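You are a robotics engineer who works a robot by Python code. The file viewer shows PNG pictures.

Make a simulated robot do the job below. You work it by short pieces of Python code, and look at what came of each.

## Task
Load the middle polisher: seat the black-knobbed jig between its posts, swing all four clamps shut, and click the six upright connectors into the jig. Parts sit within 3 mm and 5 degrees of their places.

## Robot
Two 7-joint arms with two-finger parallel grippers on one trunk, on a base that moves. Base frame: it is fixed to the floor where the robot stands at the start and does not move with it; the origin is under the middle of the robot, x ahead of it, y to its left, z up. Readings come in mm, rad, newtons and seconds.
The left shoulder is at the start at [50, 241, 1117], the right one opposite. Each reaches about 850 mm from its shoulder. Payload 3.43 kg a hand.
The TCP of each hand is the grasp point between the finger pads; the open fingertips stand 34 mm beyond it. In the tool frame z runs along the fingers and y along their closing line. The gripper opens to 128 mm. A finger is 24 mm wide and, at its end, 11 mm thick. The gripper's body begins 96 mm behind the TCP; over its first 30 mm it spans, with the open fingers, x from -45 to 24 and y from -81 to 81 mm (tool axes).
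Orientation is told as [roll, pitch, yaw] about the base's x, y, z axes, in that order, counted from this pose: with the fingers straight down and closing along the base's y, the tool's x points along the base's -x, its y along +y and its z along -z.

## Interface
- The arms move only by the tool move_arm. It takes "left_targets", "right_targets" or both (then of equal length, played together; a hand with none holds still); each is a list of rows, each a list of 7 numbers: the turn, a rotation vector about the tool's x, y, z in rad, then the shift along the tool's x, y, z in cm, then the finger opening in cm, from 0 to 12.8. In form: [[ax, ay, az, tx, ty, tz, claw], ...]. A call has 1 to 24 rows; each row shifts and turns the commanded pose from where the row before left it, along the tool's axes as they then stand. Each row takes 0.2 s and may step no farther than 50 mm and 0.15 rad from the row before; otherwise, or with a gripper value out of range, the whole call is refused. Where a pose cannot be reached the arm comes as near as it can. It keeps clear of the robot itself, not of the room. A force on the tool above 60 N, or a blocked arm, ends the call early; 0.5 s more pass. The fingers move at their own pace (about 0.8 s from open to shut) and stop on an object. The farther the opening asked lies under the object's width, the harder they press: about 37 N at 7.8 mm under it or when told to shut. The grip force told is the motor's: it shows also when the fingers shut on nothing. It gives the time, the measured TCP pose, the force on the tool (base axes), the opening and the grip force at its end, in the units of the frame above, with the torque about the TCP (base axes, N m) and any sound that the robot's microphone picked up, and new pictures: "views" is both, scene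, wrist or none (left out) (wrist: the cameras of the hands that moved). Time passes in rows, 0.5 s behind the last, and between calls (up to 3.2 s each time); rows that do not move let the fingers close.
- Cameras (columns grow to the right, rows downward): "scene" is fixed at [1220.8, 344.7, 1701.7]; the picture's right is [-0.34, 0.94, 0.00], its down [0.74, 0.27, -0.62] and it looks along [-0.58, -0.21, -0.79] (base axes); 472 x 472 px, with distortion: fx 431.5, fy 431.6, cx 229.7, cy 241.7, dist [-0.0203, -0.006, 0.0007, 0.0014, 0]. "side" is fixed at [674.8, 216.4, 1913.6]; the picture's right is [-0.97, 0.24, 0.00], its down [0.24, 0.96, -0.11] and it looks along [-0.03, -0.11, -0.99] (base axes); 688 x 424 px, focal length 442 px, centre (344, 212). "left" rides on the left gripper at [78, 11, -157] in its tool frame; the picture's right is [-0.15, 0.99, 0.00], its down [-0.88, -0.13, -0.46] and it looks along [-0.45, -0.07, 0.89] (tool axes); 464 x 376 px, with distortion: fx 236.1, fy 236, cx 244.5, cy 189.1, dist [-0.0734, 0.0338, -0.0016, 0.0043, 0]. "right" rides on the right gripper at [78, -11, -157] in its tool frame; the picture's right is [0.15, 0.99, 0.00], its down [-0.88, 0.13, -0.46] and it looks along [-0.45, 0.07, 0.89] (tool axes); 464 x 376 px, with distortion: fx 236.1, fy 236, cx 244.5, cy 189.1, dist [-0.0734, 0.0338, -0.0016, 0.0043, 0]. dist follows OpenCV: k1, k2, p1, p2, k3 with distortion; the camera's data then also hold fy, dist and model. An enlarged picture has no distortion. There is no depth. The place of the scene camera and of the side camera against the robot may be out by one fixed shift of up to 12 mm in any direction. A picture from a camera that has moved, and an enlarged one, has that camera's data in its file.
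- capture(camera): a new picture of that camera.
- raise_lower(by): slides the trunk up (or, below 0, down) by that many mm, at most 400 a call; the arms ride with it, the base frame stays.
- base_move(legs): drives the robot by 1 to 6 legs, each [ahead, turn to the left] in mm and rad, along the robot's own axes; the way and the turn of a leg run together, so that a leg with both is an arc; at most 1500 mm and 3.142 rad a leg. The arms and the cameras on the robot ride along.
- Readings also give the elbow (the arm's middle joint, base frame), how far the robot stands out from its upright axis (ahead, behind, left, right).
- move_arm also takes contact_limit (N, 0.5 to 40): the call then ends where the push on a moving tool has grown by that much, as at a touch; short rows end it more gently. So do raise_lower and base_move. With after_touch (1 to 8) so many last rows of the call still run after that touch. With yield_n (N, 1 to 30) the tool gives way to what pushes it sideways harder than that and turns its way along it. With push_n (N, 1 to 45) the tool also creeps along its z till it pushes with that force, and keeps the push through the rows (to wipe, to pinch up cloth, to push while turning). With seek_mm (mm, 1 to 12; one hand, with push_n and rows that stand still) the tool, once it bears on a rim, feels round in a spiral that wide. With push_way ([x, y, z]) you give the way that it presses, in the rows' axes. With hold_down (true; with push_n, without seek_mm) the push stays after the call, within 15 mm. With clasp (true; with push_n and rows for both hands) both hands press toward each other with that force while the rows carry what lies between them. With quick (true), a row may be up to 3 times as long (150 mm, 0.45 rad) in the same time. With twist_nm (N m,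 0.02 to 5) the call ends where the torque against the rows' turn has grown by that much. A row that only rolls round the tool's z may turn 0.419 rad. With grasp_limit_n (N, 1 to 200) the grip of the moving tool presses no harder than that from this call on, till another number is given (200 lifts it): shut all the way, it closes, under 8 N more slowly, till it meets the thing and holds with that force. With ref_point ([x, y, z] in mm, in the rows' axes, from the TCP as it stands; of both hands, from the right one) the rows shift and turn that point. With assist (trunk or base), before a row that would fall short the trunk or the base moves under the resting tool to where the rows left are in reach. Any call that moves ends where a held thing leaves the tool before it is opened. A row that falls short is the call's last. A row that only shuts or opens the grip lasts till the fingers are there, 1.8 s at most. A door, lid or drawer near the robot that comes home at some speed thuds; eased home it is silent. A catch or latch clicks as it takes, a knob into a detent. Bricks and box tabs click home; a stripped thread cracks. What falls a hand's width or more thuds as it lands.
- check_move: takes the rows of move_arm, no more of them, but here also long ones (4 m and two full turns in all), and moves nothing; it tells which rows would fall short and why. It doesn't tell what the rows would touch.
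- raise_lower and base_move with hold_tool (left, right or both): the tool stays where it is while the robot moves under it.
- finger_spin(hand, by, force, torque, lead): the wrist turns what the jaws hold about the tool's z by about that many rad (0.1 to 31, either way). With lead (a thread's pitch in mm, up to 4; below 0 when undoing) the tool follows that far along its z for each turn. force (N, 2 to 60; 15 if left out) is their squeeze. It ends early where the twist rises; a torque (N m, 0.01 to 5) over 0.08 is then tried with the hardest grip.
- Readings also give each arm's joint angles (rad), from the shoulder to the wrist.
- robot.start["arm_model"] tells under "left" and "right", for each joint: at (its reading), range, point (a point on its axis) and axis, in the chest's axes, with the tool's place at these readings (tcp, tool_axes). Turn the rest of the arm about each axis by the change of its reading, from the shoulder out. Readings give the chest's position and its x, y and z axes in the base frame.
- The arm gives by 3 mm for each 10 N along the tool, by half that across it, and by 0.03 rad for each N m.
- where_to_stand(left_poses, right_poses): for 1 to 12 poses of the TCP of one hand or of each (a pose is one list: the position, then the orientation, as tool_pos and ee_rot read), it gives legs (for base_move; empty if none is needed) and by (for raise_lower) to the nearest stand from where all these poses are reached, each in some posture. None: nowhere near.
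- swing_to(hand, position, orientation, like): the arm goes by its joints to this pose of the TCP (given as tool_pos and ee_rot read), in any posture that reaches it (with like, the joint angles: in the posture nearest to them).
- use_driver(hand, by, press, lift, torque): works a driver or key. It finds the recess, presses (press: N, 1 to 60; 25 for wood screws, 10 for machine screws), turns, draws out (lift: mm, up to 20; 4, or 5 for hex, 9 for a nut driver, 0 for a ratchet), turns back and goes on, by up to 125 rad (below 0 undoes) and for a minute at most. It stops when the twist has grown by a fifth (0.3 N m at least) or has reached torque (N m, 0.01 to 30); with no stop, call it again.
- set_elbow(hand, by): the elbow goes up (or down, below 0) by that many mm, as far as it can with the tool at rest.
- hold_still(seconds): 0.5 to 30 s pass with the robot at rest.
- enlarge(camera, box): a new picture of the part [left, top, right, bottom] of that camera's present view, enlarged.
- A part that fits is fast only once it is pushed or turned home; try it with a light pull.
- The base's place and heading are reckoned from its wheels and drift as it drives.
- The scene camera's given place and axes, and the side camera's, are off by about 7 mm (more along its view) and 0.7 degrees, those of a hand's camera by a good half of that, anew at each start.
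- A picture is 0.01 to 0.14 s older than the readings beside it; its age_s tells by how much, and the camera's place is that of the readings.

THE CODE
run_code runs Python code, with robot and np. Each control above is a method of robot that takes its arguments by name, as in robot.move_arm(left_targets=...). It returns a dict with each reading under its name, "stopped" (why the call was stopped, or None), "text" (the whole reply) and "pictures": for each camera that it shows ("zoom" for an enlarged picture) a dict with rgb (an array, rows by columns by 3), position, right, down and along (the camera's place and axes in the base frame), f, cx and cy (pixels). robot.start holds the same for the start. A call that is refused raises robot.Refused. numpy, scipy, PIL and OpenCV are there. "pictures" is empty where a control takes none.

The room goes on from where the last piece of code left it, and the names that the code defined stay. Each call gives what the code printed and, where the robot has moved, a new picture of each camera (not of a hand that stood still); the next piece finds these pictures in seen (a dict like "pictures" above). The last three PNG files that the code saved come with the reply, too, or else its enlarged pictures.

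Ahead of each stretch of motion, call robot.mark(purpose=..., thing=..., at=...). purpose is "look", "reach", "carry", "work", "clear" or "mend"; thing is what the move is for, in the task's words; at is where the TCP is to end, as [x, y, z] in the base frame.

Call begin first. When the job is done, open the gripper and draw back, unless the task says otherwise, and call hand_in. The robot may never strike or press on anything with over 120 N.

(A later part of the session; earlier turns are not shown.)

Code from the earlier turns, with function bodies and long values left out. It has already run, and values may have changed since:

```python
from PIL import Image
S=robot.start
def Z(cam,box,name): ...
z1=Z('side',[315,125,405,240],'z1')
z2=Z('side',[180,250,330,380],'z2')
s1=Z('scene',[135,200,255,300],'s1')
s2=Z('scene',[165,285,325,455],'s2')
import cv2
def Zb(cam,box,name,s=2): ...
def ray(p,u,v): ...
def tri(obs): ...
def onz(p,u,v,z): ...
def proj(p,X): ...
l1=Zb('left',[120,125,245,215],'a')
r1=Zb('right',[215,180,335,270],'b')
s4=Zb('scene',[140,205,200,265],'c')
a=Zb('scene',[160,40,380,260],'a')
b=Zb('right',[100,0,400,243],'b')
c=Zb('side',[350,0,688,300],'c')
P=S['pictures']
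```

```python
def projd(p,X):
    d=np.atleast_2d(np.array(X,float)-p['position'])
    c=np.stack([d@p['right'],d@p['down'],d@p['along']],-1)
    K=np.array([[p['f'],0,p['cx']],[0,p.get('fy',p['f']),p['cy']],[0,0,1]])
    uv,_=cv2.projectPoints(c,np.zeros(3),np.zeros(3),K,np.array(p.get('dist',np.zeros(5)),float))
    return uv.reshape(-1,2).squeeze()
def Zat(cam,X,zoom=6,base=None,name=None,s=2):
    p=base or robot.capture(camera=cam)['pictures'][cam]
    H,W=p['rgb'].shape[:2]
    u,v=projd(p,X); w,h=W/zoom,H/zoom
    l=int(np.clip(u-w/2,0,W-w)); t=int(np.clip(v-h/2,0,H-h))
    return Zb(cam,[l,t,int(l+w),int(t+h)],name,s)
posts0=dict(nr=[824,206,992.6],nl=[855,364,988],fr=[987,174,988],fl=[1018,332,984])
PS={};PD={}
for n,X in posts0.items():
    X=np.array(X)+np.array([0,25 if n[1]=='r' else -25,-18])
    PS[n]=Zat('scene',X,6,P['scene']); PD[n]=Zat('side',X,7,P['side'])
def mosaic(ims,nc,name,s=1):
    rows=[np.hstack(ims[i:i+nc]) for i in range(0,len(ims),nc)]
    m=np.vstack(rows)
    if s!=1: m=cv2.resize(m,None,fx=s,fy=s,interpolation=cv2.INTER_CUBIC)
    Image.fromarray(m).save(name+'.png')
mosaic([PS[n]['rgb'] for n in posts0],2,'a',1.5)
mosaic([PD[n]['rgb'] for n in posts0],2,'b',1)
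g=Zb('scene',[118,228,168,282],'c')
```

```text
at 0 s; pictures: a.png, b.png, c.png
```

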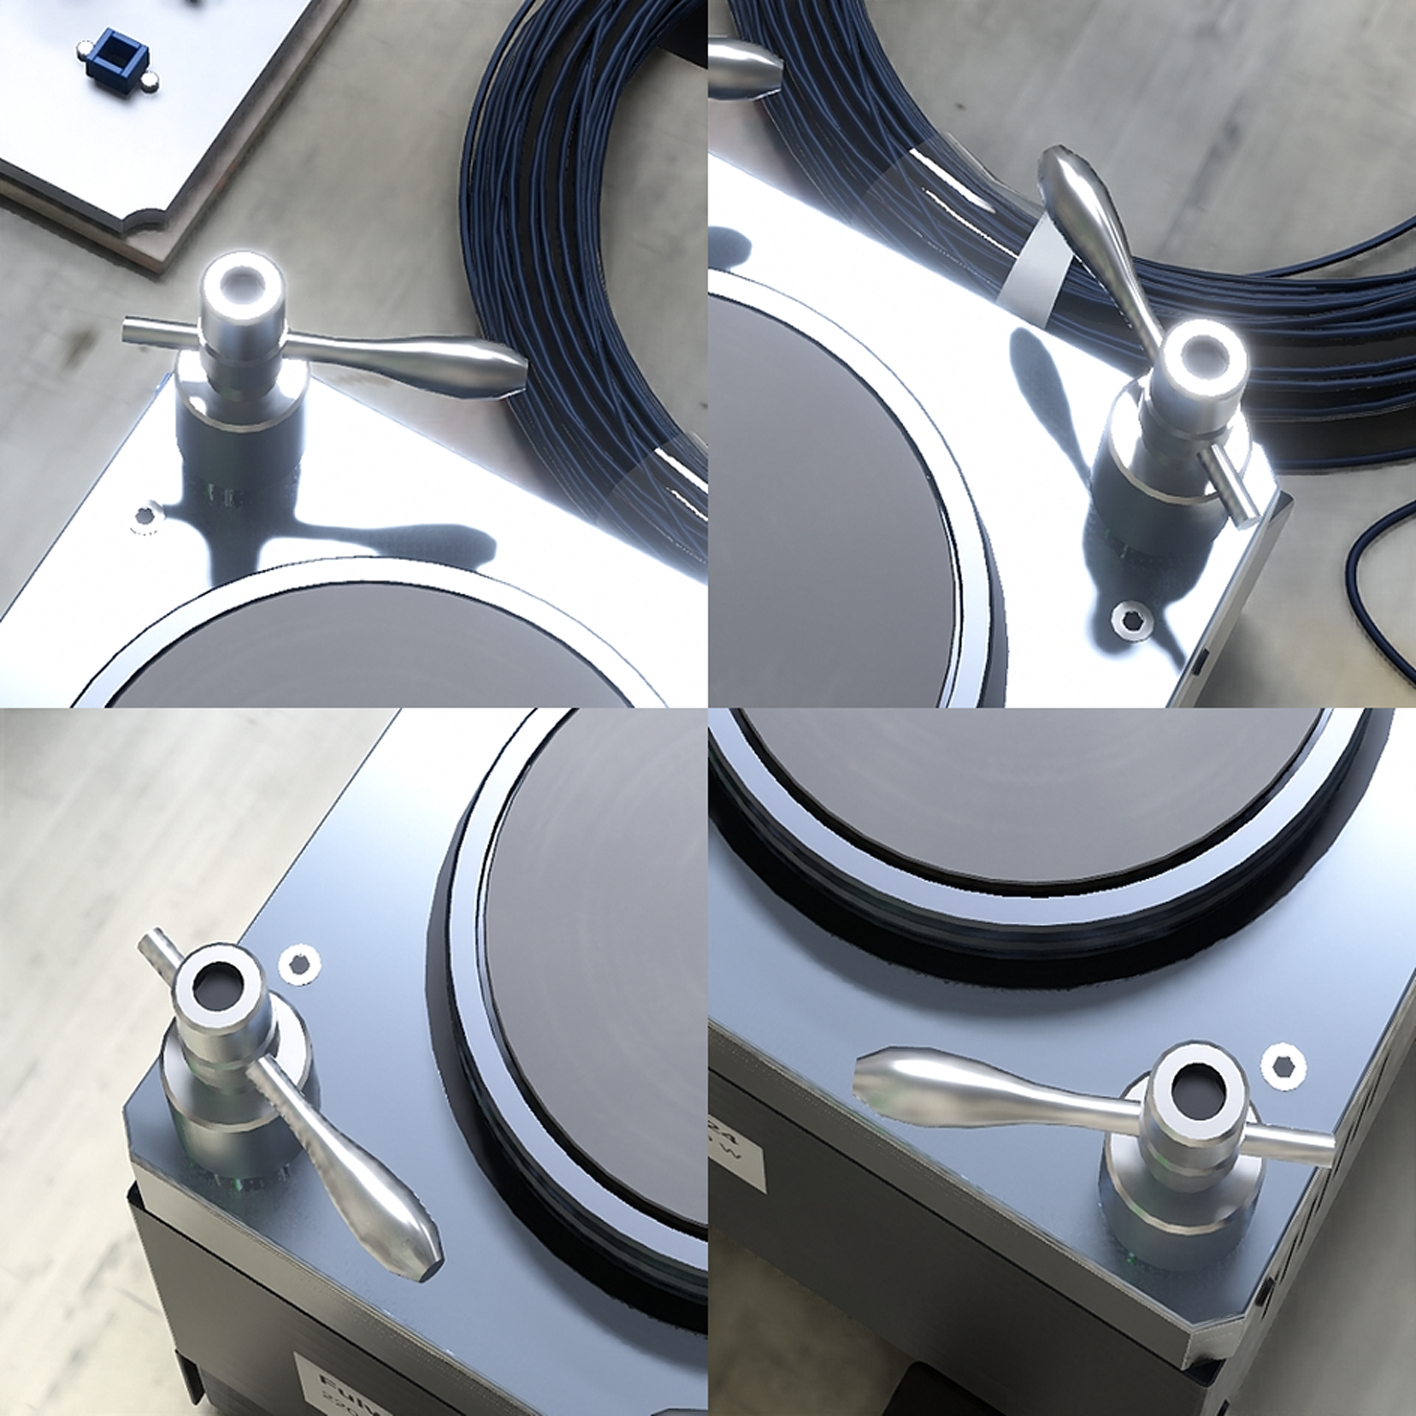

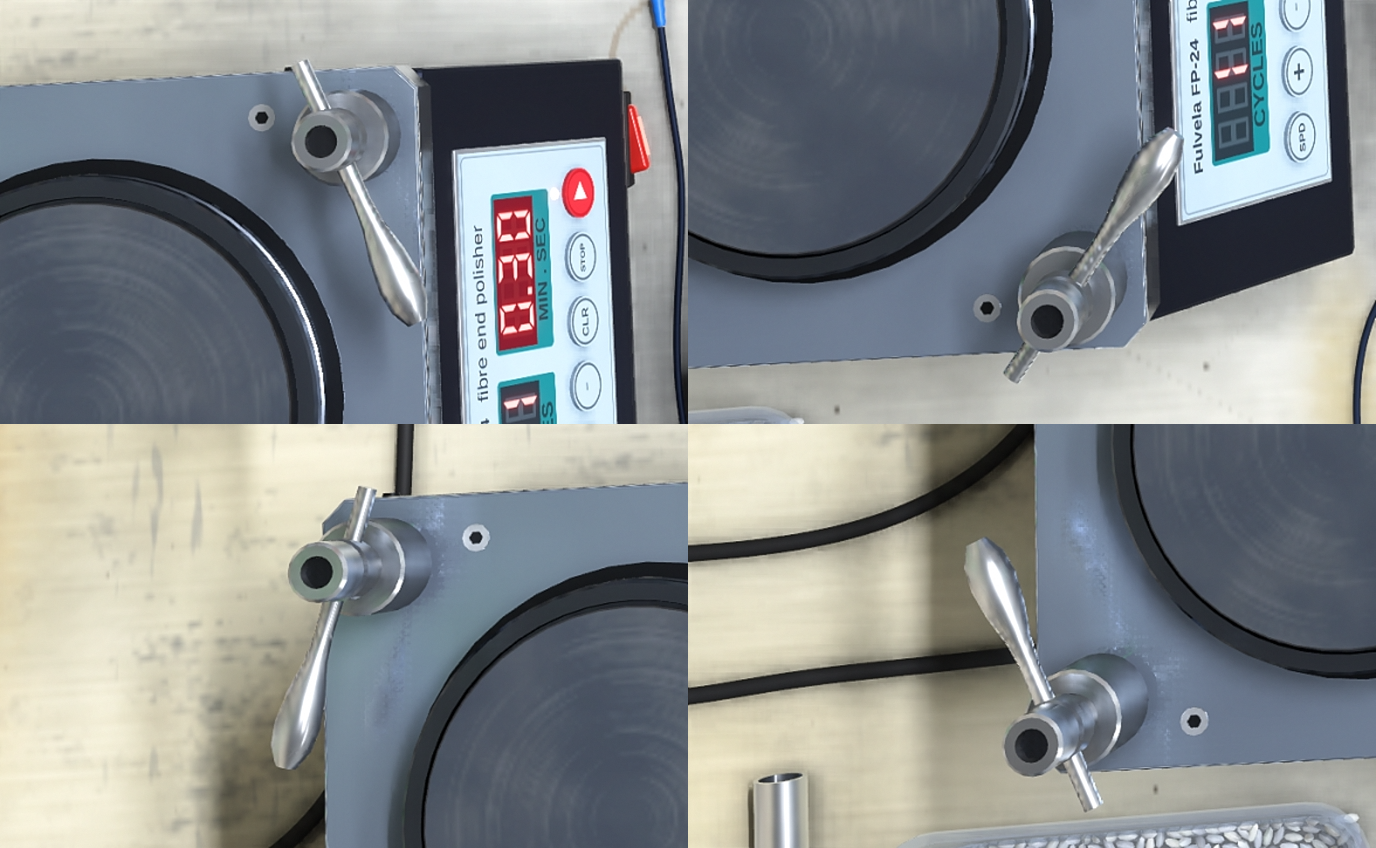

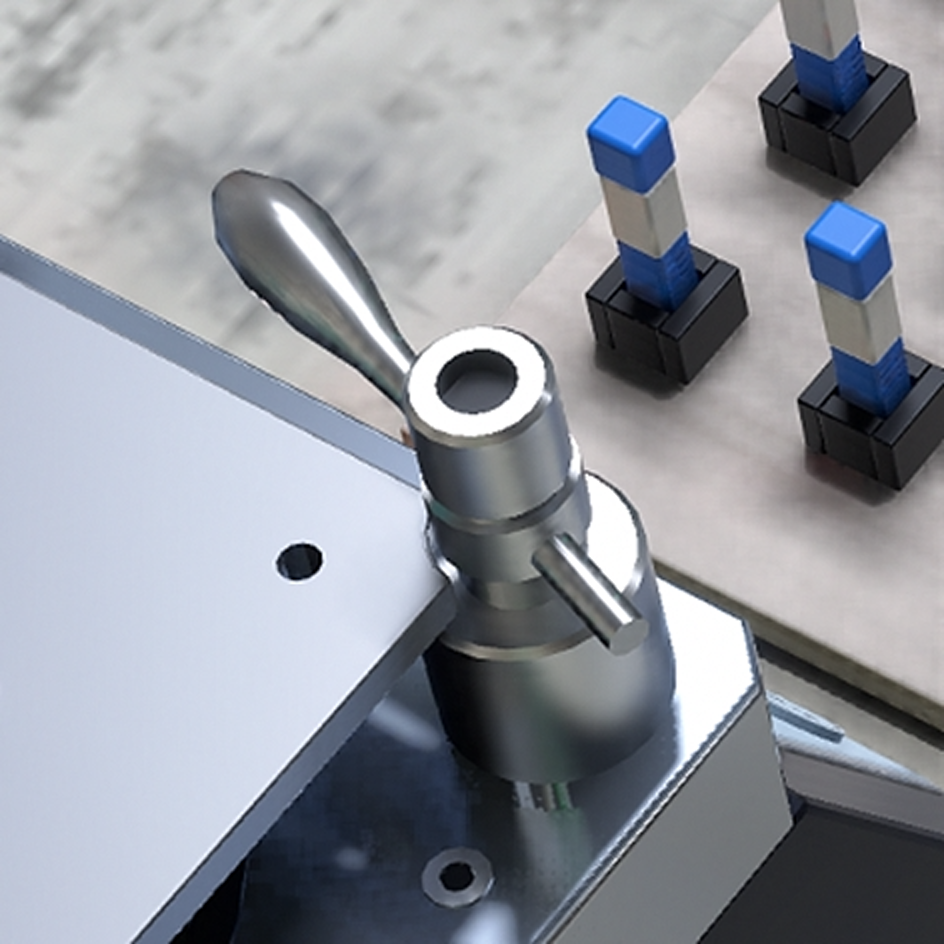

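```python
from scipy.spatial.transform import Rotation as Rot
from scipy.optimize import least_squares
def ma(n,X,Y):
    i=list(posts0).index(n); return (PS[n],X/1.5-472*(i%2),Y/1.5-472*(i//2))
def mb(n,X,Y):
    i=list(posts0).index(n); return (PD[n],X-688*(i%2),Y-424*(i//2))
OBS=[]
def add(name,cam,p,u,v): OBS.append((name,cam,p,u,v))
dat={'nr':dict(top=((242,282),(320,141)),tip=((526,375),(413,321)),pin=((123,329),(301,63)),scr=((146,516),(261,118))),
'nl':dict(top=((1205,356),(1047,323)),tip=((1055,156),(1171,133)),pin=((1249,519),(1012,378)),scr=((1133,621),(987,308))),
'fr':dict(top=((218,985),(316,572)),tip=((432,1269),(287,765)),pin=((147,937),(367,488)),scr=((300,965),(476,538))),
'fl':dict(top=((1198,1090),(1031,745)),tip=((854,1079),(978,541)),pin=((1334,1150),(1094,808)),scr=((1283,1067),(1194,721)))}
for n,dd in dat.items():
    for k,(A,B) in dd.items():
        add(n+k,'scene',*ma(n,*A)); add(n+k,'side',*mb(n,*B))
for i,(A,B,C,D) in enumerate([((396,47),(498,124),(89,316),(215,321)),((332,52),(345,294),(116,449),(173,429)),((266,56),(187,473),None,(135,528)),((401,104),(689,211),(221,319),(333,354)),((335,109),(540,387),(243,452),(288,458)),((269,113),(383,569),None,(245,556))]):
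    add(f'c{i}','side',z1,*A); add(f'c{i}','scene',s4,B[0]/2,B[1]/2)
    if C: add(f'c{i}','left',l1,C[0]/2,C[1]/2)
    add(f'c{i}','right',r1,D[0]/2,D[1]/2)
for i,(A,B,C,D) in enumerate([((395,214),(276,190),(479,311),(509,362)),((341,217),(246,228),(488,416),(469,445)),((288,221),(214,268),(497,516),(430,524)),((403,333),(380,239),(738,318),(728,421)),((349,336),(351,280),(740,424),(683,501)),((295,340),(322,321),(742,524),(641,577))]):
    add(f'j{i}','side',z1,*A); add(f'j{i}','scene',s1,*B); add(f'j{i}','left',l1,C[0]/2,C[1]/2); add(f'j{i}','right',r1,D[0]/2,D[1]/2)
for cam,p,u,v in [('left',l1,601/2,454/2),('right',r1,589/2,519/2),('side',z1,346,271),('scene',s1,297,231)]: add('knob',cam,p,u,v)
def corr(p,c):
    R=np.stack([p['right'],p['down'],p['along']],1)
    R2=R@Rot.from_rotvec(c[3:]).as_matrix()
    q=dict(p);q['position']=p['position']+R@c[:3];q['right'],q['down'],q['along']=R2.T
    return q
cams=['scene','side','left','right']
names=sorted({o[0] for o in OBS})
X0=np.array([tri([o[2:] for o in OBS if o[0]==n])[0] for n in names])
def res(x):
    C={c:x[6*i:6*i+6] for i,c in enumerate(cams)}; X=dict(zip(names,x[24:].reshape(-1,3)))
    r=[]
    for n,cam,p,u,v in OBS: r+=list((proj(corr(p,C[cam]),X[n])-[u,v])/0.8)
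    for c in cams:
        sp,sr=(7,0.008) if c in('scene','side') else (2.5,0.0045)
        r+=list(C[c][:3]/sp)+list(C[c][3:]/sr)
    for grp in ([n+'top' for n in dat],[n+'scr' for n in dat],[f'c{i}' for i in range(6)],[f'j{i}' for i in range(6)]):
        zz=np.array([X[n][2] for n in grp]); r+=list((zz-zz.mean())/0.1)
    r+=list((np.mean([X[n+'top']-X[n+'scr'] for n in dat],0)[:2])/0.2)
    return np.array(r)
sol=least_squares(res,np.r_[np.zeros(24),X0.ravel()],x_scale='jac')
C0={c:sol.x[6*i:6*i+6] for i,c in enumerate(cams)}; X=dict(zip(names,sol.x[24:].reshape(-1,3)))
print(sol.cost,len(sol.fun))
for c in cams: print(c,C0[c][:3],np.degrees(C0[c][3:]))
for n in names: print(n,X[n])
cen=np.mean([X[n+'top'] for n in dat],0); uu=X['frtop']+X['fltop']-X['nrtop']-X['nltop']; vv=X['nltop']+X['fltop']-X['nrtop']-X['frtop']
print(cen,np.linalg.norm(uu)/2,np.linalg.norm(vv)/2,np.degrees(np.arctan2(uu[1],uu[0])),np.degrees(np.arctan2(-vv[0],vv[1])))
for n in dat:
    d=X[n+'tip']-X[n+'top']; e=X[n+'pin']-X[n+'top']
    print(n,np.hypot(*d[:2]),np.degrees(np.arctan2(d[1],d[0])-np.arctan2(uu[1],uu[0])),d[2],np.hypot(*e[:2]),e[2])
uu=X['j2']+X['j5']-X['j0']-X['j3'];vv=sum(X[f'j{i+3}']-X[f'j{i}'] for i in range(3))
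print(np.linalg.norm(uu)/4,np.linalg.norm(vv)/3,np.degrees(np.arctan2(uu[1],uu[0])),np.degrees(np.arctan2(-vv[0],vv[1])))
```

```text
33.6974444612148 210
scene [1.75 4.37 4.5 ] [-0.21 -0.43 -0.45]
side [-2.2   0.78 -1.48] [ 0.05 -0.54  0.07]
left [-0.18  1.54 -3.36] [-0.13 -0.1  -0.3 ]
right [-0.12 -1.53  2.67] [ 0.05 -0.08  0.47]
c0 [535.82 -78.68 805.37]
c1 [580.41 -86.64 805.37]
c2 [625.27 -94.5  805.37]
c3 [542.72 -38.76 805.38]
c4 [587.56 -46.53 805.36]
c5 [632.5  -54.61 805.37]
flpin [1021.43  355.68  971.33]
flscr [1000.05  343.07  933.25]
fltip [1039.6   272.03  971.37]
fltop [1026.8   330.65  995.48]
frpin [985.07 151.52 971.34]
frscr [967.23 172.52 933.24]
frtip [1024.49  226.91  972.44]
frtop [996.74 173.96 995.48]
j0 [562.08  29.74 770.66]
j1 [599.63  22.9  770.65]
j2 [637.41  16.09 770.64]
j3 [576.9  113.22 770.65]
j4 [614.77 106.46 770.64]
j5 [652.38 100.05 770.64]
knob [607.34  64.68 796.25]
nlpin [883.52 378.75 971.67]
nlscr [894.81 363.39 933.24]
nltip [821.58 321.75 973.4 ]
nltop [865.2  362.03 995.48]
nrpin [839.97 180.13 969.68]
nrscr [862.06 192.76 933.25]
nrtip [823.32 263.46 973.82]
nrtop [834.95 204.86 995.5 ]
[930.92 267.87 995.49] 164.66747270536715 159.79962309010796 -10.900881439654803 -10.87820852890581
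nr 59.74232192519371 112.1264313467551 -21.684158124585338 25.242951629546514 -25.8249453862785
nl 59.3690823237754 -126.38429292730845 -22.08755565160834 24.804305278116125 -23.810132285365057
fr 59.78646891709441 73.24196791119746 -23.03427005585627 25.28835505145526 -24.137649420084358
fl 60.004838455373736 -66.78332582725537 -24.11011478278658 25.59643501819572 -24.150827574945993
38.29467029009313 84.99849820179543 -10.081934251237 -10.147802168399826
at 0 s; pictures: none, as the robot has not moved
```

```python
def Rz(a): return Rot.from_rotvec([0,0,a]).as_matrix()
def rect(p,c,yaw,half,ppm,grid=None):
    # top view: image right = +v, image down = +u
    hu,hv=(half,half) if np.isscalar(half) else half
    nu,nv=int(2*hu*ppm),int(2*hv*ppm)
    gv,gu=np.meshgrid((np.arange(nv)+.5)/ppm-hv,(np.arange(nu)+.5)/ppm-hu)
    W=np.stack([gu,gv,0*gu],-1)@Rz(yaw).T+c
    uv=(proj(p,W)-0.5).astype(np.float32)
    im=cv2.remap(p['rgb'],uv[...,0],uv[...,1],cv2.INTER_CUBIC)
    if grid:
        ov=im.copy()
        for k in np.arange(-(hv//grid)*grid,hv+.01,grid): cv2.line(ov,(int((k+hv)*ppm),0),(int((k+hv)*ppm),nu),(255,0,0) if abs(k)<1e-6 else (255,255,0),1)
        for k in np.arange(-(hu//grid)*grid,hu+.01,grid): cv2.line(ov,(0,int((k+hu)*ppm)),(nv,int((k+hu)*ppm)),(255,0,0) if abs(k)<1e-6 else (255,255,0),1)
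        im=cv2.addWeighted(im,.6,ov,.4,0)
    return im
jc=np.mean([X[f'j{i}'] for i in range(6)],0); jy=np.radians(-10.1); py=np.radians(-10.89)
ims=[];ims2=[]
for su in(-1,1):
    for sv in (-1,1):
        c=jc+Rz(jy)@[su*82.5,sv*80,-8]
        ims.append(rect(corr(Zat('side',c,8,P['side']),C0['side']),c,jy,16,10,5))
        ims2.append(rect(corr(Zat('scene',c,8,P['scene']),C0['scene']),c,jy,16,10,5))
ims3=[rect(corr(l1,C0['left']),jc+Rz(jy)@[su*82.5,sv*80,-8],jy,16,10,5) for su in(-1,1) for sv in(-1,1)]
mosaic(ims+ims2+ims3,4,'a')
ims=[]
for dz in (0,-35):
    for n in dat: ims.append(rect(corr(PS[n],C0['scene']),X[n+'top']+[0,0,dz],py,20,8,5))
    for n in dat: ims.append(rect(corr(PD[n],C0['side']),X[n+'top']+[0,0,dz],py,20,8,5))
mosaic(ims,4,'b')
ims=[]
for n in ('c3','j3','knob'):
    for p in (corr(Zat('side',X[n],10,P['side']),C0['side']),corr(Zat('scene',X[n],10,P['scene']),C0['scene']),corr(Zat('left',X[n],6,P['left']),C0['left']),corr(Zat('right',X[n],6,P['right']),C0['right'])):
        ims.append(rect(p,X[n],jy,16,10,5))
mosaic(ims,4,'c')
```

```text
at 0 s; pictures: a.png, b.png, c.png
```

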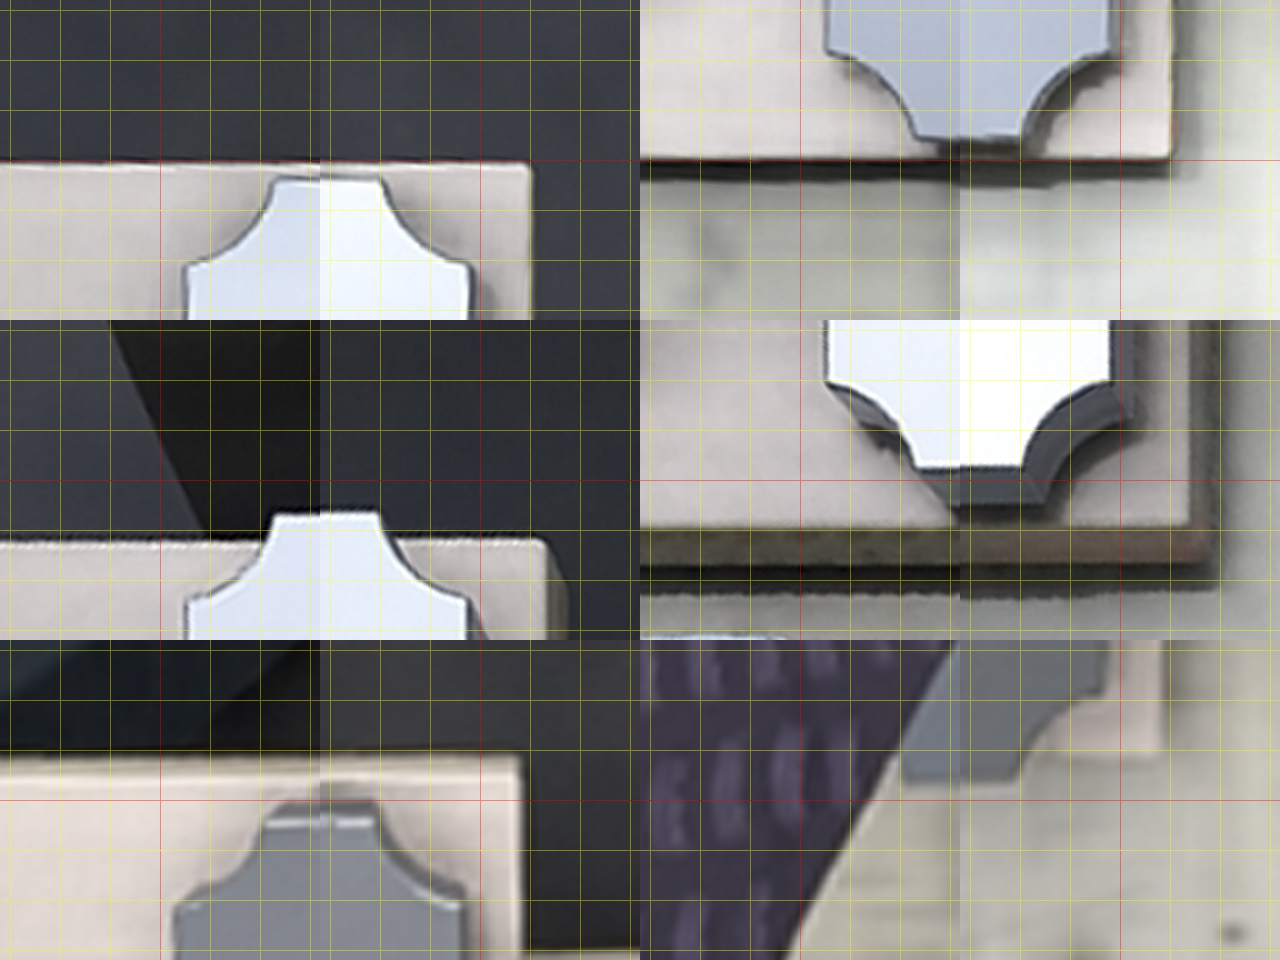

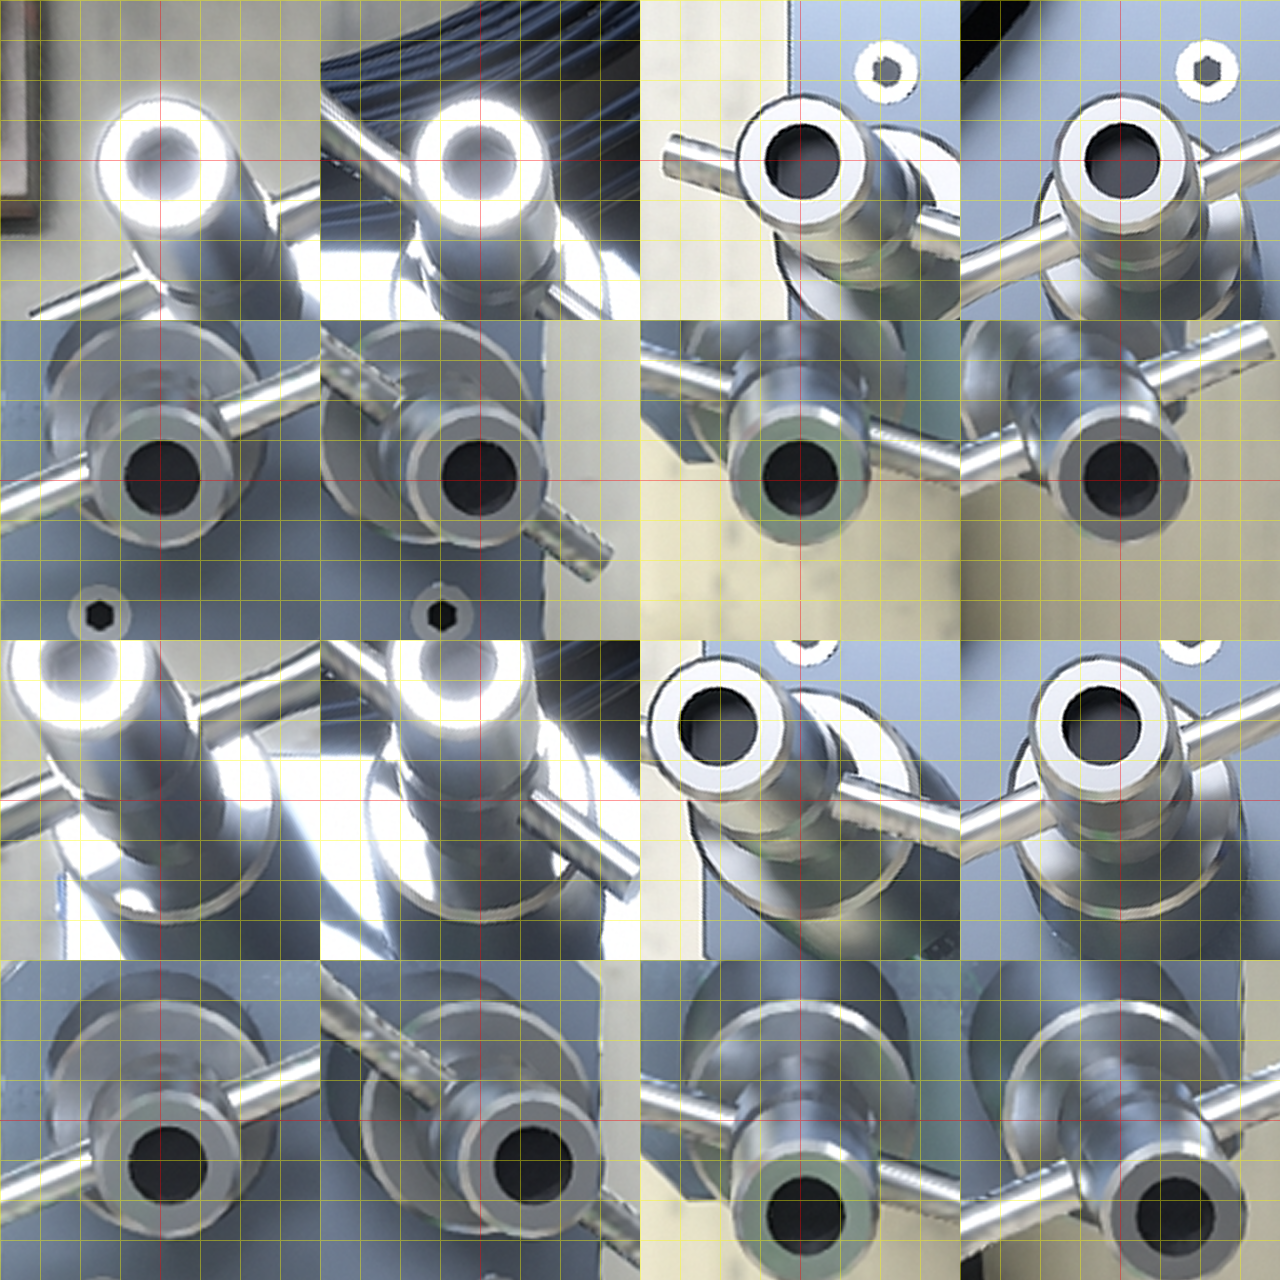

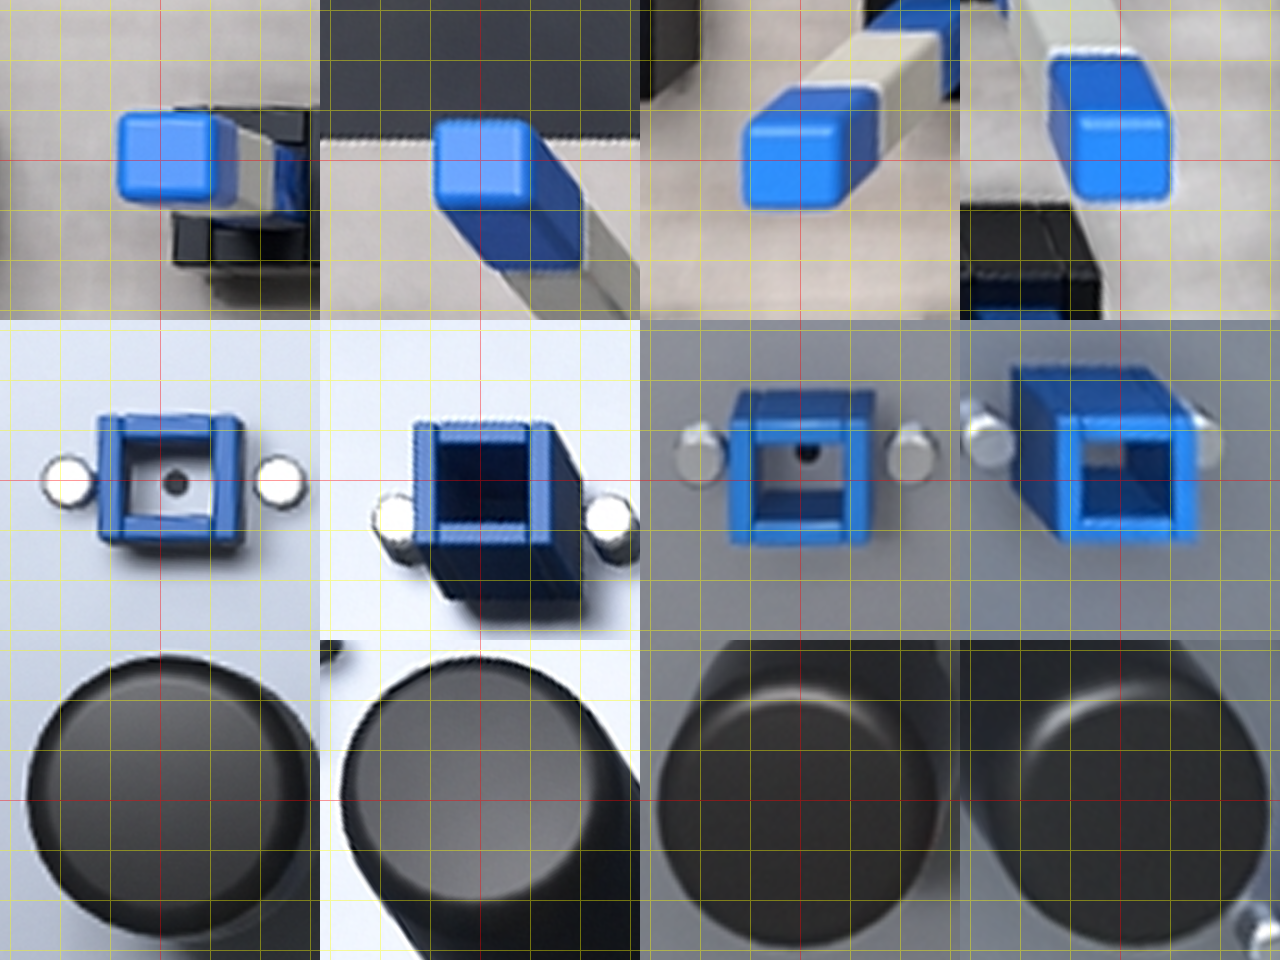

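```python
AM=S['arm_model']
def fk(q,hand='left'):
    m=AM[hand]; R=np.eye(3); t=np.zeros(3); pts=[]
    for i in range(7):
        p=np.array(m['point'][i]);ax=np.array(m['axis'][i]);ax=ax/np.linalg.norm(ax)
        pts.append(R@p+t)
        Ri=Rot.from_rotvec(ax*(q[i]-m['at'][i])).as_matrix()
        t=t+R@(p-Ri@p);R=R@Ri
    return R@np.array(m['tcp'])+t,R@np.array(m['tool_axes']).T,np.array(pts)
R0=np.diag([-1.,1,-1])
def Rt(rpy): return Rot.from_euler('xyz',rpy).as_matrix()@R0
def ik(p,R,q0,hand='left'):
    rg=np.array(AM[hand]['range'])
    def f(q):
        a,B,_=fk(q,hand); return np.r_[(a-p),300*Rot.from_matrix(B@R.T).as_rotvec(),0.5*(q-q0),0.05/(q-rg[:,0]+.02),0.05/(rg[:,1]-q+.02)]
    s=least_squares(f,np.clip(q0,rg[:,0]+.01,rg[:,1]-.01),bounds=(rg[:,0],rg[:,1]),max_nfev=60)
    return s.x,np.linalg.norm(s.fun[:6])
q0=np.array(S['left_joint angles'])
T={'knob':[607,65,812],'knobup':[640,90,1070],'cen':[931,268,1015],'nr':[805,260,1000],'fr':[1045,215,1000],'fl':[1060,275,1000],'flout':[1085,370,1000],'c0':[536,-79,820],'c0up':[536,-79,900],'c2':[625,-94,820],'c3':[543,-39,820],'sj':[977,302,1060]}
for st in [(300,150,-0.8),(290,130,-0.9),(300,150,-1.0),(320,120,-0.7)]:
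    print(st)
    for n,p in T.items():
        Rb=Rz(st[2]); pl=Rb.T@(np.array(p)-[st[0],st[1],1116.7+90]); Rl=Rb.T@Rt([0,0,-0.19])
        q,e=ik(pl,Rl,q0); _,_,pts=fk(q)
        print('  ',n,round(e,1),q,'elb',(Rb@pts[3]+[st[0],st[1],1206.7]).round(),'cam',(pl+Rl@[100,11,-170]).round())
```

```text
(300, 150, -0.8)
   knob 0.0 [ 1.18  0.82 -1.81  2.3  -2.13  1.38 -0.96] elb [ 805.  281. 1116.] cam [ 187.  113. -225.]
   knobup 0.0 [ 2.06  1.02 -1.66  2.42 -1.15  1.6  -1.14] elb [ 801.  344. 1290.] cam [192. 154.  33.]
   cen 0.0 [ 1.86  1.61 -1.72  1.73 -1.56  1.72 -2.41] elb [ 736.  493. 1206.] cam [267. 487. -22.]
   nr 0.0 [ 1.84  1.82 -1.68  2.25 -1.53  1.72 -2.09] elb [ 689.  534. 1190.] cam [185. 391. -37.]
   fr 0.0 [ 1.78  1.21 -1.79  1.09 -1.5   1.59 -2.65] elb [ 799.  388. 1229.] cam [384. 531. -37.]
   fl 0.0 [ 1.79  1.28 -1.79  1.01 -1.51  1.6  -2.8 ] elb [ 791.  409. 1226.] cam [352. 584. -37.]
   flout 14.9 [ 1.79  1.37 -1.77  0.88 -1.57  1.6  -3.  ] elb [ 779.  433. 1221.] cam [301. 668. -37.]
   c0 0.0 [ 1.41  0.23 -1.91  1.88 -1.85  1.27 -0.82] elb [ 756.  104. 1150.] cam [ 240.  -39. -217.]
   c0up 0.0 [ 1.5   0.27 -1.74  1.98 -1.71  1.42 -0.81] elb [ 765.  110. 1183.] cam [ 240.  -39. -137.]
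   c2 0.0 [ 1.34  0.4  -1.78  1.75 -1.84  1.32 -1.13] elb [ 780.  151. 1135.] cam [ 313.   15. -217.]
   c3 0.0 [ 1.38  0.34 -1.91  2.03 -1.92  1.3  -0.77] elb [ 773.  134. 1143.] cam [ 217.   -6. -217.]
   sj 0.0 [ 1.96  1.55 -1.68  1.48 -1.59  1.85 -2.6 ] elb [ 748.  479. 1215.] cam [274. 543.  23.]
(290, 130, -0.9)
   knob 0.0 [ 1.16  1.02 -1.86  2.41 -2.2   1.33 -0.93] elb [ 809.  272. 1130.] cam [ 165.  151. -225.]
   knobup 3.5 [ 2.17  1.25 -1.72  2.51 -1.11  1.67 -1.16] elb [ 796.  343. 1271.] cam [166. 192.  33.]
   cen 0.0 [ 1.82  1.81 -1.62  1.74 -1.6   1.77 -2.5 ] elb [ 717.  471. 1193.] cam [207. 531. -22.]
   nr 0.0 [ 1.79  2.06 -1.6   2.26 -1.54  1.76 -2.23] elb [ 655.  514. 1179.] cam [135. 427. -37.]
   fr 0.0 [ 1.83  1.4  -1.79  1.13 -1.55  1.62 -2.71] elb [ 790.  374. 1220.] cam [320. 587. -37.]
   fl 0.0 [ 1.84  1.46 -1.78  1.02 -1.58  1.63 -2.87] elb [ 783.  389. 1217.] cam [282. 636. -37.]
   flout 28.9 [ 2.6   1.55 -2.52  0.94 -1.64  1.61 -3.  ] elb [ 767.  415. 1214.] cam [223. 715. -37.]
   c0 0.0 [ 1.39  0.41 -1.91  2.04 -1.92  1.29 -0.73] elb [ 772.   84. 1147.] cam [ 234.    6. -217.]
   c0up 0.0 [ 1.53  0.45 -1.78  2.14 -1.73  1.4  -0.72] elb [ 780.   88. 1189.] cam [ 234.    6. -137.]
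   c2 0.0 [ 1.31  0.61 -1.77  1.91 -1.89  1.32 -1.07] elb [ 795.  141. 1136.] cam [ 301.   66. -217.]
   c3 0.0 [ 1.21  0.56 -1.78  2.17 -2.05  1.43 -0.75] elb [ 784.  134. 1107.] cam [ 207.   36. -217.]
   sj 0.0 [ 1.69  1.73 -1.38  1.47 -1.62  1.88 -2.7 ] elb [ 734.  456. 1207.] cam [209. 588.  23.]
(300, 150, -1.0)
   knob 0.0 [ 1.14  1.05 -1.86  2.44 -2.23  1.34 -0.82] elb [ 831.  249. 1129.] cam [ 160.  148. -225.]
   knobup 14.1 [ 2.34  1.26 -1.88  2.51 -1.07  1.65 -1.1 ] elb [ 819.  323. 1281.] cam [157. 189.  33.]
   cen 0.0 [ 1.76  1.96 -1.55  1.83 -1.59  1.78 -2.47] elb [ 726.  479. 1188.] cam [165. 530. -22.]
   nr 0.0 [ 1.76  2.2  -1.55  2.33 -1.53  1.77 -2.2 ] elb [ 662.  518. 1176.] cam [103. 420. -37.]
   fr 0.0 [ 1.85  1.57 -1.75  1.26 -1.6   1.66 -2.64] elb [ 801.  389. 1209.] cam [271. 597. -37.]
   fl 0.0 [ 1.84  1.64 -1.71  1.16 -1.64  1.68 -2.81] elb [ 791.  406. 1204.] cam [229. 642. -37.]
   flout 18.7 [ 1.27  1.72 -1.25  1.01 -1.57  1.6  -3.  ] elb [ 776.  427. 1221.] cam [162. 715. -37.]
   c0 0.0 [ 1.31  0.48 -1.83  2.05 -1.96  1.35 -0.69] elb [ 783.   76. 1129.] cam [ 243.   10. -217.]
   c0up 0.0 [ 1.5   0.5  -1.76  2.15 -1.74  1.42 -0.66] elb [ 791.   72. 1184.] cam [ 243.   10. -137.]
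   c2 0.0 [ 1.36  0.66 -1.83  1.94 -1.88  1.28 -0.98] elb [ 812.  123. 1148.] cam [ 304.   77. -217.]
   c3 0.0 [ 1.18  0.6  -1.74  2.19 -2.07  1.45 -0.68] elb [ 796.  117. 1102.] cam [ 213.   38. -217.]
   sj 0.0 [ 1.58  1.89 -1.29  1.57 -1.57  1.86 -2.65] elb [ 740.  467. 1212.] cam [161. 587.  23.]
(320, 120, -0.7)
   knob 0.0 [ 1.16  0.75 -1.83  2.33 -2.17  1.41 -0.96] elb [ 807.  282. 1106.] cam [ 162.  104. -225.]
   knobup 0.0 [ 2.07  0.95 -1.64  2.46 -1.12  1.56 -1.14] elb [ 801.  344. 1300.] cam [171. 144.  33.]
   cen 0.0 [ 1.87  1.55 -1.73  1.76 -1.54  1.7  -2.42] elb [ 734.  491. 1212.] cam [279. 468. -22.]
   nr 0.0 [ 1.85  1.76 -1.7   2.27 -1.52  1.71 -2.11] elb [ 684.  532. 1194.] cam [188. 380. -37.]
   fr 0.0 [ 1.77  1.15 -1.78  1.14 -1.49  1.58 -2.65] elb [ 800.  389. 1231.] cam [401. 501. -37.]
   fl 0.0 [ 1.78  1.22 -1.78  1.05 -1.5   1.59 -2.8 ] elb [ 791.  410. 1228.] cam [373. 556. -37.]
   flout 14.9 [ 1.74  1.3  -1.71  0.91 -1.57  1.6  -3.  ] elb [ 779.  433. 1221.] cam [331. 645. -37.]
   c0 0.0 [ 1.38  0.15 -1.91  1.92 -1.88  1.3  -0.79] elb [ 763.   99. 1141.] cam [ 201.  -52. -217.]
   c0up 0.0 [ 1.65  0.14 -1.87  2.02 -1.63  1.28 -0.76] elb [ 766.   93. 1225.] cam [ 201.  -52. -137.]
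   c2 0.0 [ 1.35  0.32 -1.82  1.8  -1.85  1.32 -1.1 ] elb [ 788.  145. 1137.] cam [ 278.   -6. -217.]
   c3 0.0 [ 1.32  0.27 -1.89  2.07 -1.97  1.36 -0.76] elb [ 779.  133. 1126.] cam [ 180.  -17. -217.]
   sj 0.0 [ 1.98  1.48 -1.73  1.5  -1.55  1.82 -2.61] elb [ 745.  479. 1222.] cam [293. 523.  23.]
at 0 s; pictures: none, as the robot has not moved
```

```python
robot.mark(purpose='reach',thing='black-knobbed jig',at=[762,-20,1240])
r=robot.raise_lower(by=100); print(r['text'])
r=robot.base_move(legs=[[0,0.478],[315,0],[0,-1.198]]); print(r['text'])
LAST=r
```

```text
time_s: 1.8
left_tool_pos: [469.0, 193.6, 1237.6]
left_ee_rot: [0.0, 0.001, 0.001]
left_contact_force: [-0.5, -0.4, -0.3]
left_moment: [0.03, -0.01, 0.02]
left_gripper_width: 127.9
left_finger_force: 0.0
left_joint angles: [2.091, 0.583, -1.524, 1.384, -1.182, 1.967, -2.25]
left_elbow: [284.3, 392.2, 1351.6]
right_tool_pos: [284.4, -110.8, 1243.9]
right_ee_rot: [0.0, -0.001, -0.001]
right_contact_force: [-0.1, 0.1, 0.1]
right_moment: [0.0, 0.01, -0.04]
right_gripper_width: 128.0
right_finger_force: 0.0
right_joint angles: [1.993, 0.511, -1.086, 1.955, -0.908, 2.009, -1.449]
right_elbow: [299.2, -373.5, 1336.8]
trunk travel left (down, up): [-388.0, 13.0]
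robot x, y, heading: [1.3, -0.2, 0.002]
stands out: [518.0, 280.0, 459.0, 445.0]
chest position: [0.0, 0.4, 1216.6]
chest axes: [[1.0, 0.0, -0.0003], [0.0, 1.0, 0.0], [0.0003, 0.0, 1.0]]
time_s: 8.5
left_tool_pos: [762.2, -17.6, 1238.6]
left_ee_rot: [0.001, 0.0, -0.723]
left_contact_force: [-0.3, 0.4, -0.2]
left_moment: [-0.04, 0.03, -0.03]
left_gripper_width: 127.9
left_finger_force: 0.0
left_joint angles: [2.091, 0.581, -1.522, 1.384, -1.182, 1.969, -2.25]
left_elbow: [756.7, 257.6, 1350.3]
right_tool_pos: [421.5, -123.1, 1242.7]
right_ee_rot: [0.002, 0.0, -0.722]
right_contact_force: [-0.2, -0.5, -0.2]
right_moment: [0.01, 0.0, 0.0]
right_gripper_width: 128.0
right_finger_force: 0.0
right_joint angles: [1.995, 0.511, -1.084, 1.955, -0.906, 2.011, -1.449]
right_elbow: [258.4, -335.9, 1337.5]
trunk travel left (down, up): [-388.0, 13.0]
robot x, y, heading: [282.6, 148.0, -0.721]
stands out: [518.0, 280.0, 459.0, 445.0]
chest position: [281.9, 148.0, 1215.4]
chest axes: [[0.7501, -0.6613, 0.0], [0.6613, 0.7501, 0.0002], [-0.0001, -0.0002, 1.0]]
at 9 s; pictures: scene, right, left, side
```

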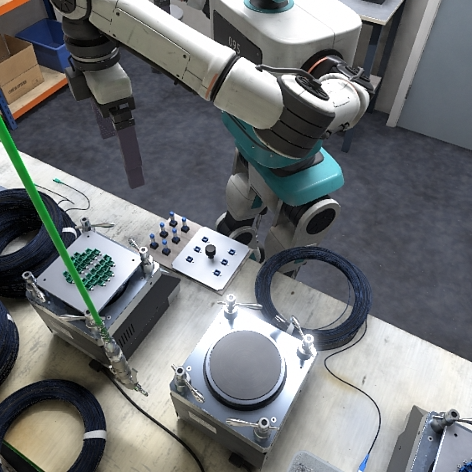

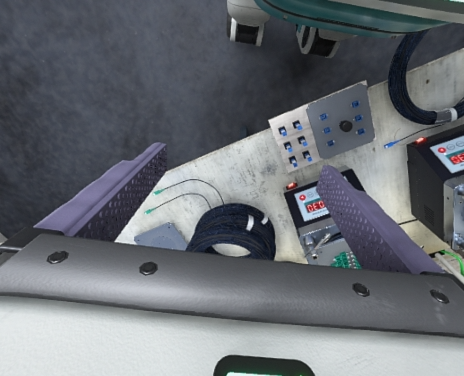

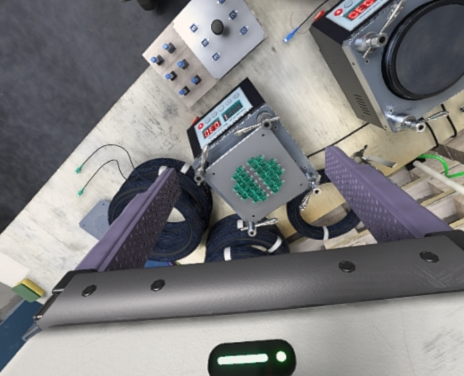

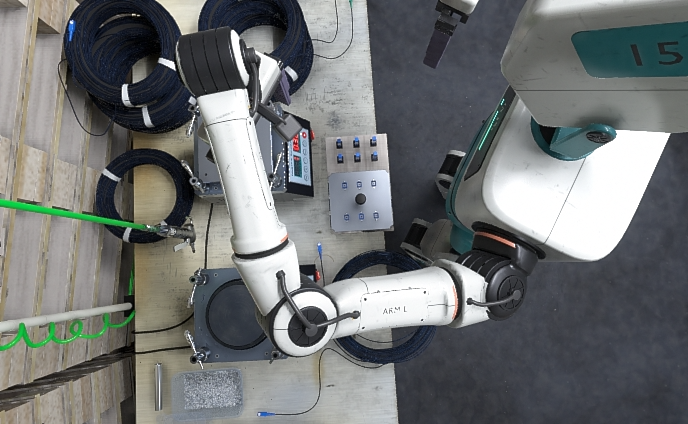

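```python
def views(cam,names,Xd,C=None,half=12,ppm=10,zoom=6,yaw=None,grid=5,T=None):
    base=robot.capture(camera=cam)['pictures'][cam]
    out={}
    for n in names:
        p=Zat(cam,Xd[n],zoom,base); out[n]=p
    return out
def show(V,Xd,fix,name,nc=5,half=12,ppm=10,yaw=None,grid=5):
    ims=[]
    for n,p in V.items():
        im=rect(fix(p),Xd[n],jy if yaw is None else yaw,half,ppm,grid); cv2.putText(im,n,(3,14),0,.5,(0,255,0),1); ims.append(im)
    while len(ims)%nc: ims.append(0*ims[0])
    mosaic(ims,nc,name)
allj=[f'j{i}' for i in range(6)]; allc=[f'c{i}' for i in range(6)]
V1=views('left',allj+allc+['nrtop','frtop','nrscr','frscr'],X)
V1r=views('right',allj+allc,X)
show(V1,X,lambda p:corr(p,C0['left']),'a',6,half=15,ppm=8)
show(V1r,X,lambda p:corr(p,C0['right']),'b',6,half=15,ppm=8)
for p in list(V1.values())[:3]+[seen['left']]: print(p['position'],p['along'].round(4).tolist(),p['f'])
r=LAST; Rm=Rt(r['left_ee_rot']); p=seen['left']
print(Rm.T@(p['position']-r['left_tool_pos']),(Rm.T@np.stack([p['right'],p['down'],p['along']],1)).T.round(4).tolist())
Rm=Rt(S['left_ee_rot']); p=P['left']
print(Rm.T@(p['position']-S['left_tool_pos']),(Rm.T@np.stack([p['right'],p['down'],p['along']],1)).T.round(4).tolist())
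fL=Zb('left',[120,155,197,217],None); fR=Zb('left',[310,135,387,197],None)
mosaic([fL['rgb'],fR['rgb']],2,'c',1.5)
```

```text
[ 710.5   41.7 1395.2] [0.2944, -0.3469, -0.8905] 1336.7
[ 710.5   41.7 1395.2] [0.2944, -0.3469, -0.8905] 1344.0
[ 710.5   41.7 1395.2] [0.2944, -0.3469, -0.8905] 1354.9
[ 710.5   41.7 1395.2] [0.2944, -0.3469, -0.8905] 236.1
[  78.     10.41 -156.59] [[-0.146, 0.9892, -0.0003], [-0.8809, -0.1302, -0.4551], [-0.4503, -0.0662, 0.8904]]
[  80.45   10.48 -156.12] [[-0.147, 0.9892, -0.0004], [-0.8798, -0.131, -0.457], [-0.452, -0.0669, 0.8895]]
at 9 s; pictures: a.png, b.png, c.png
```

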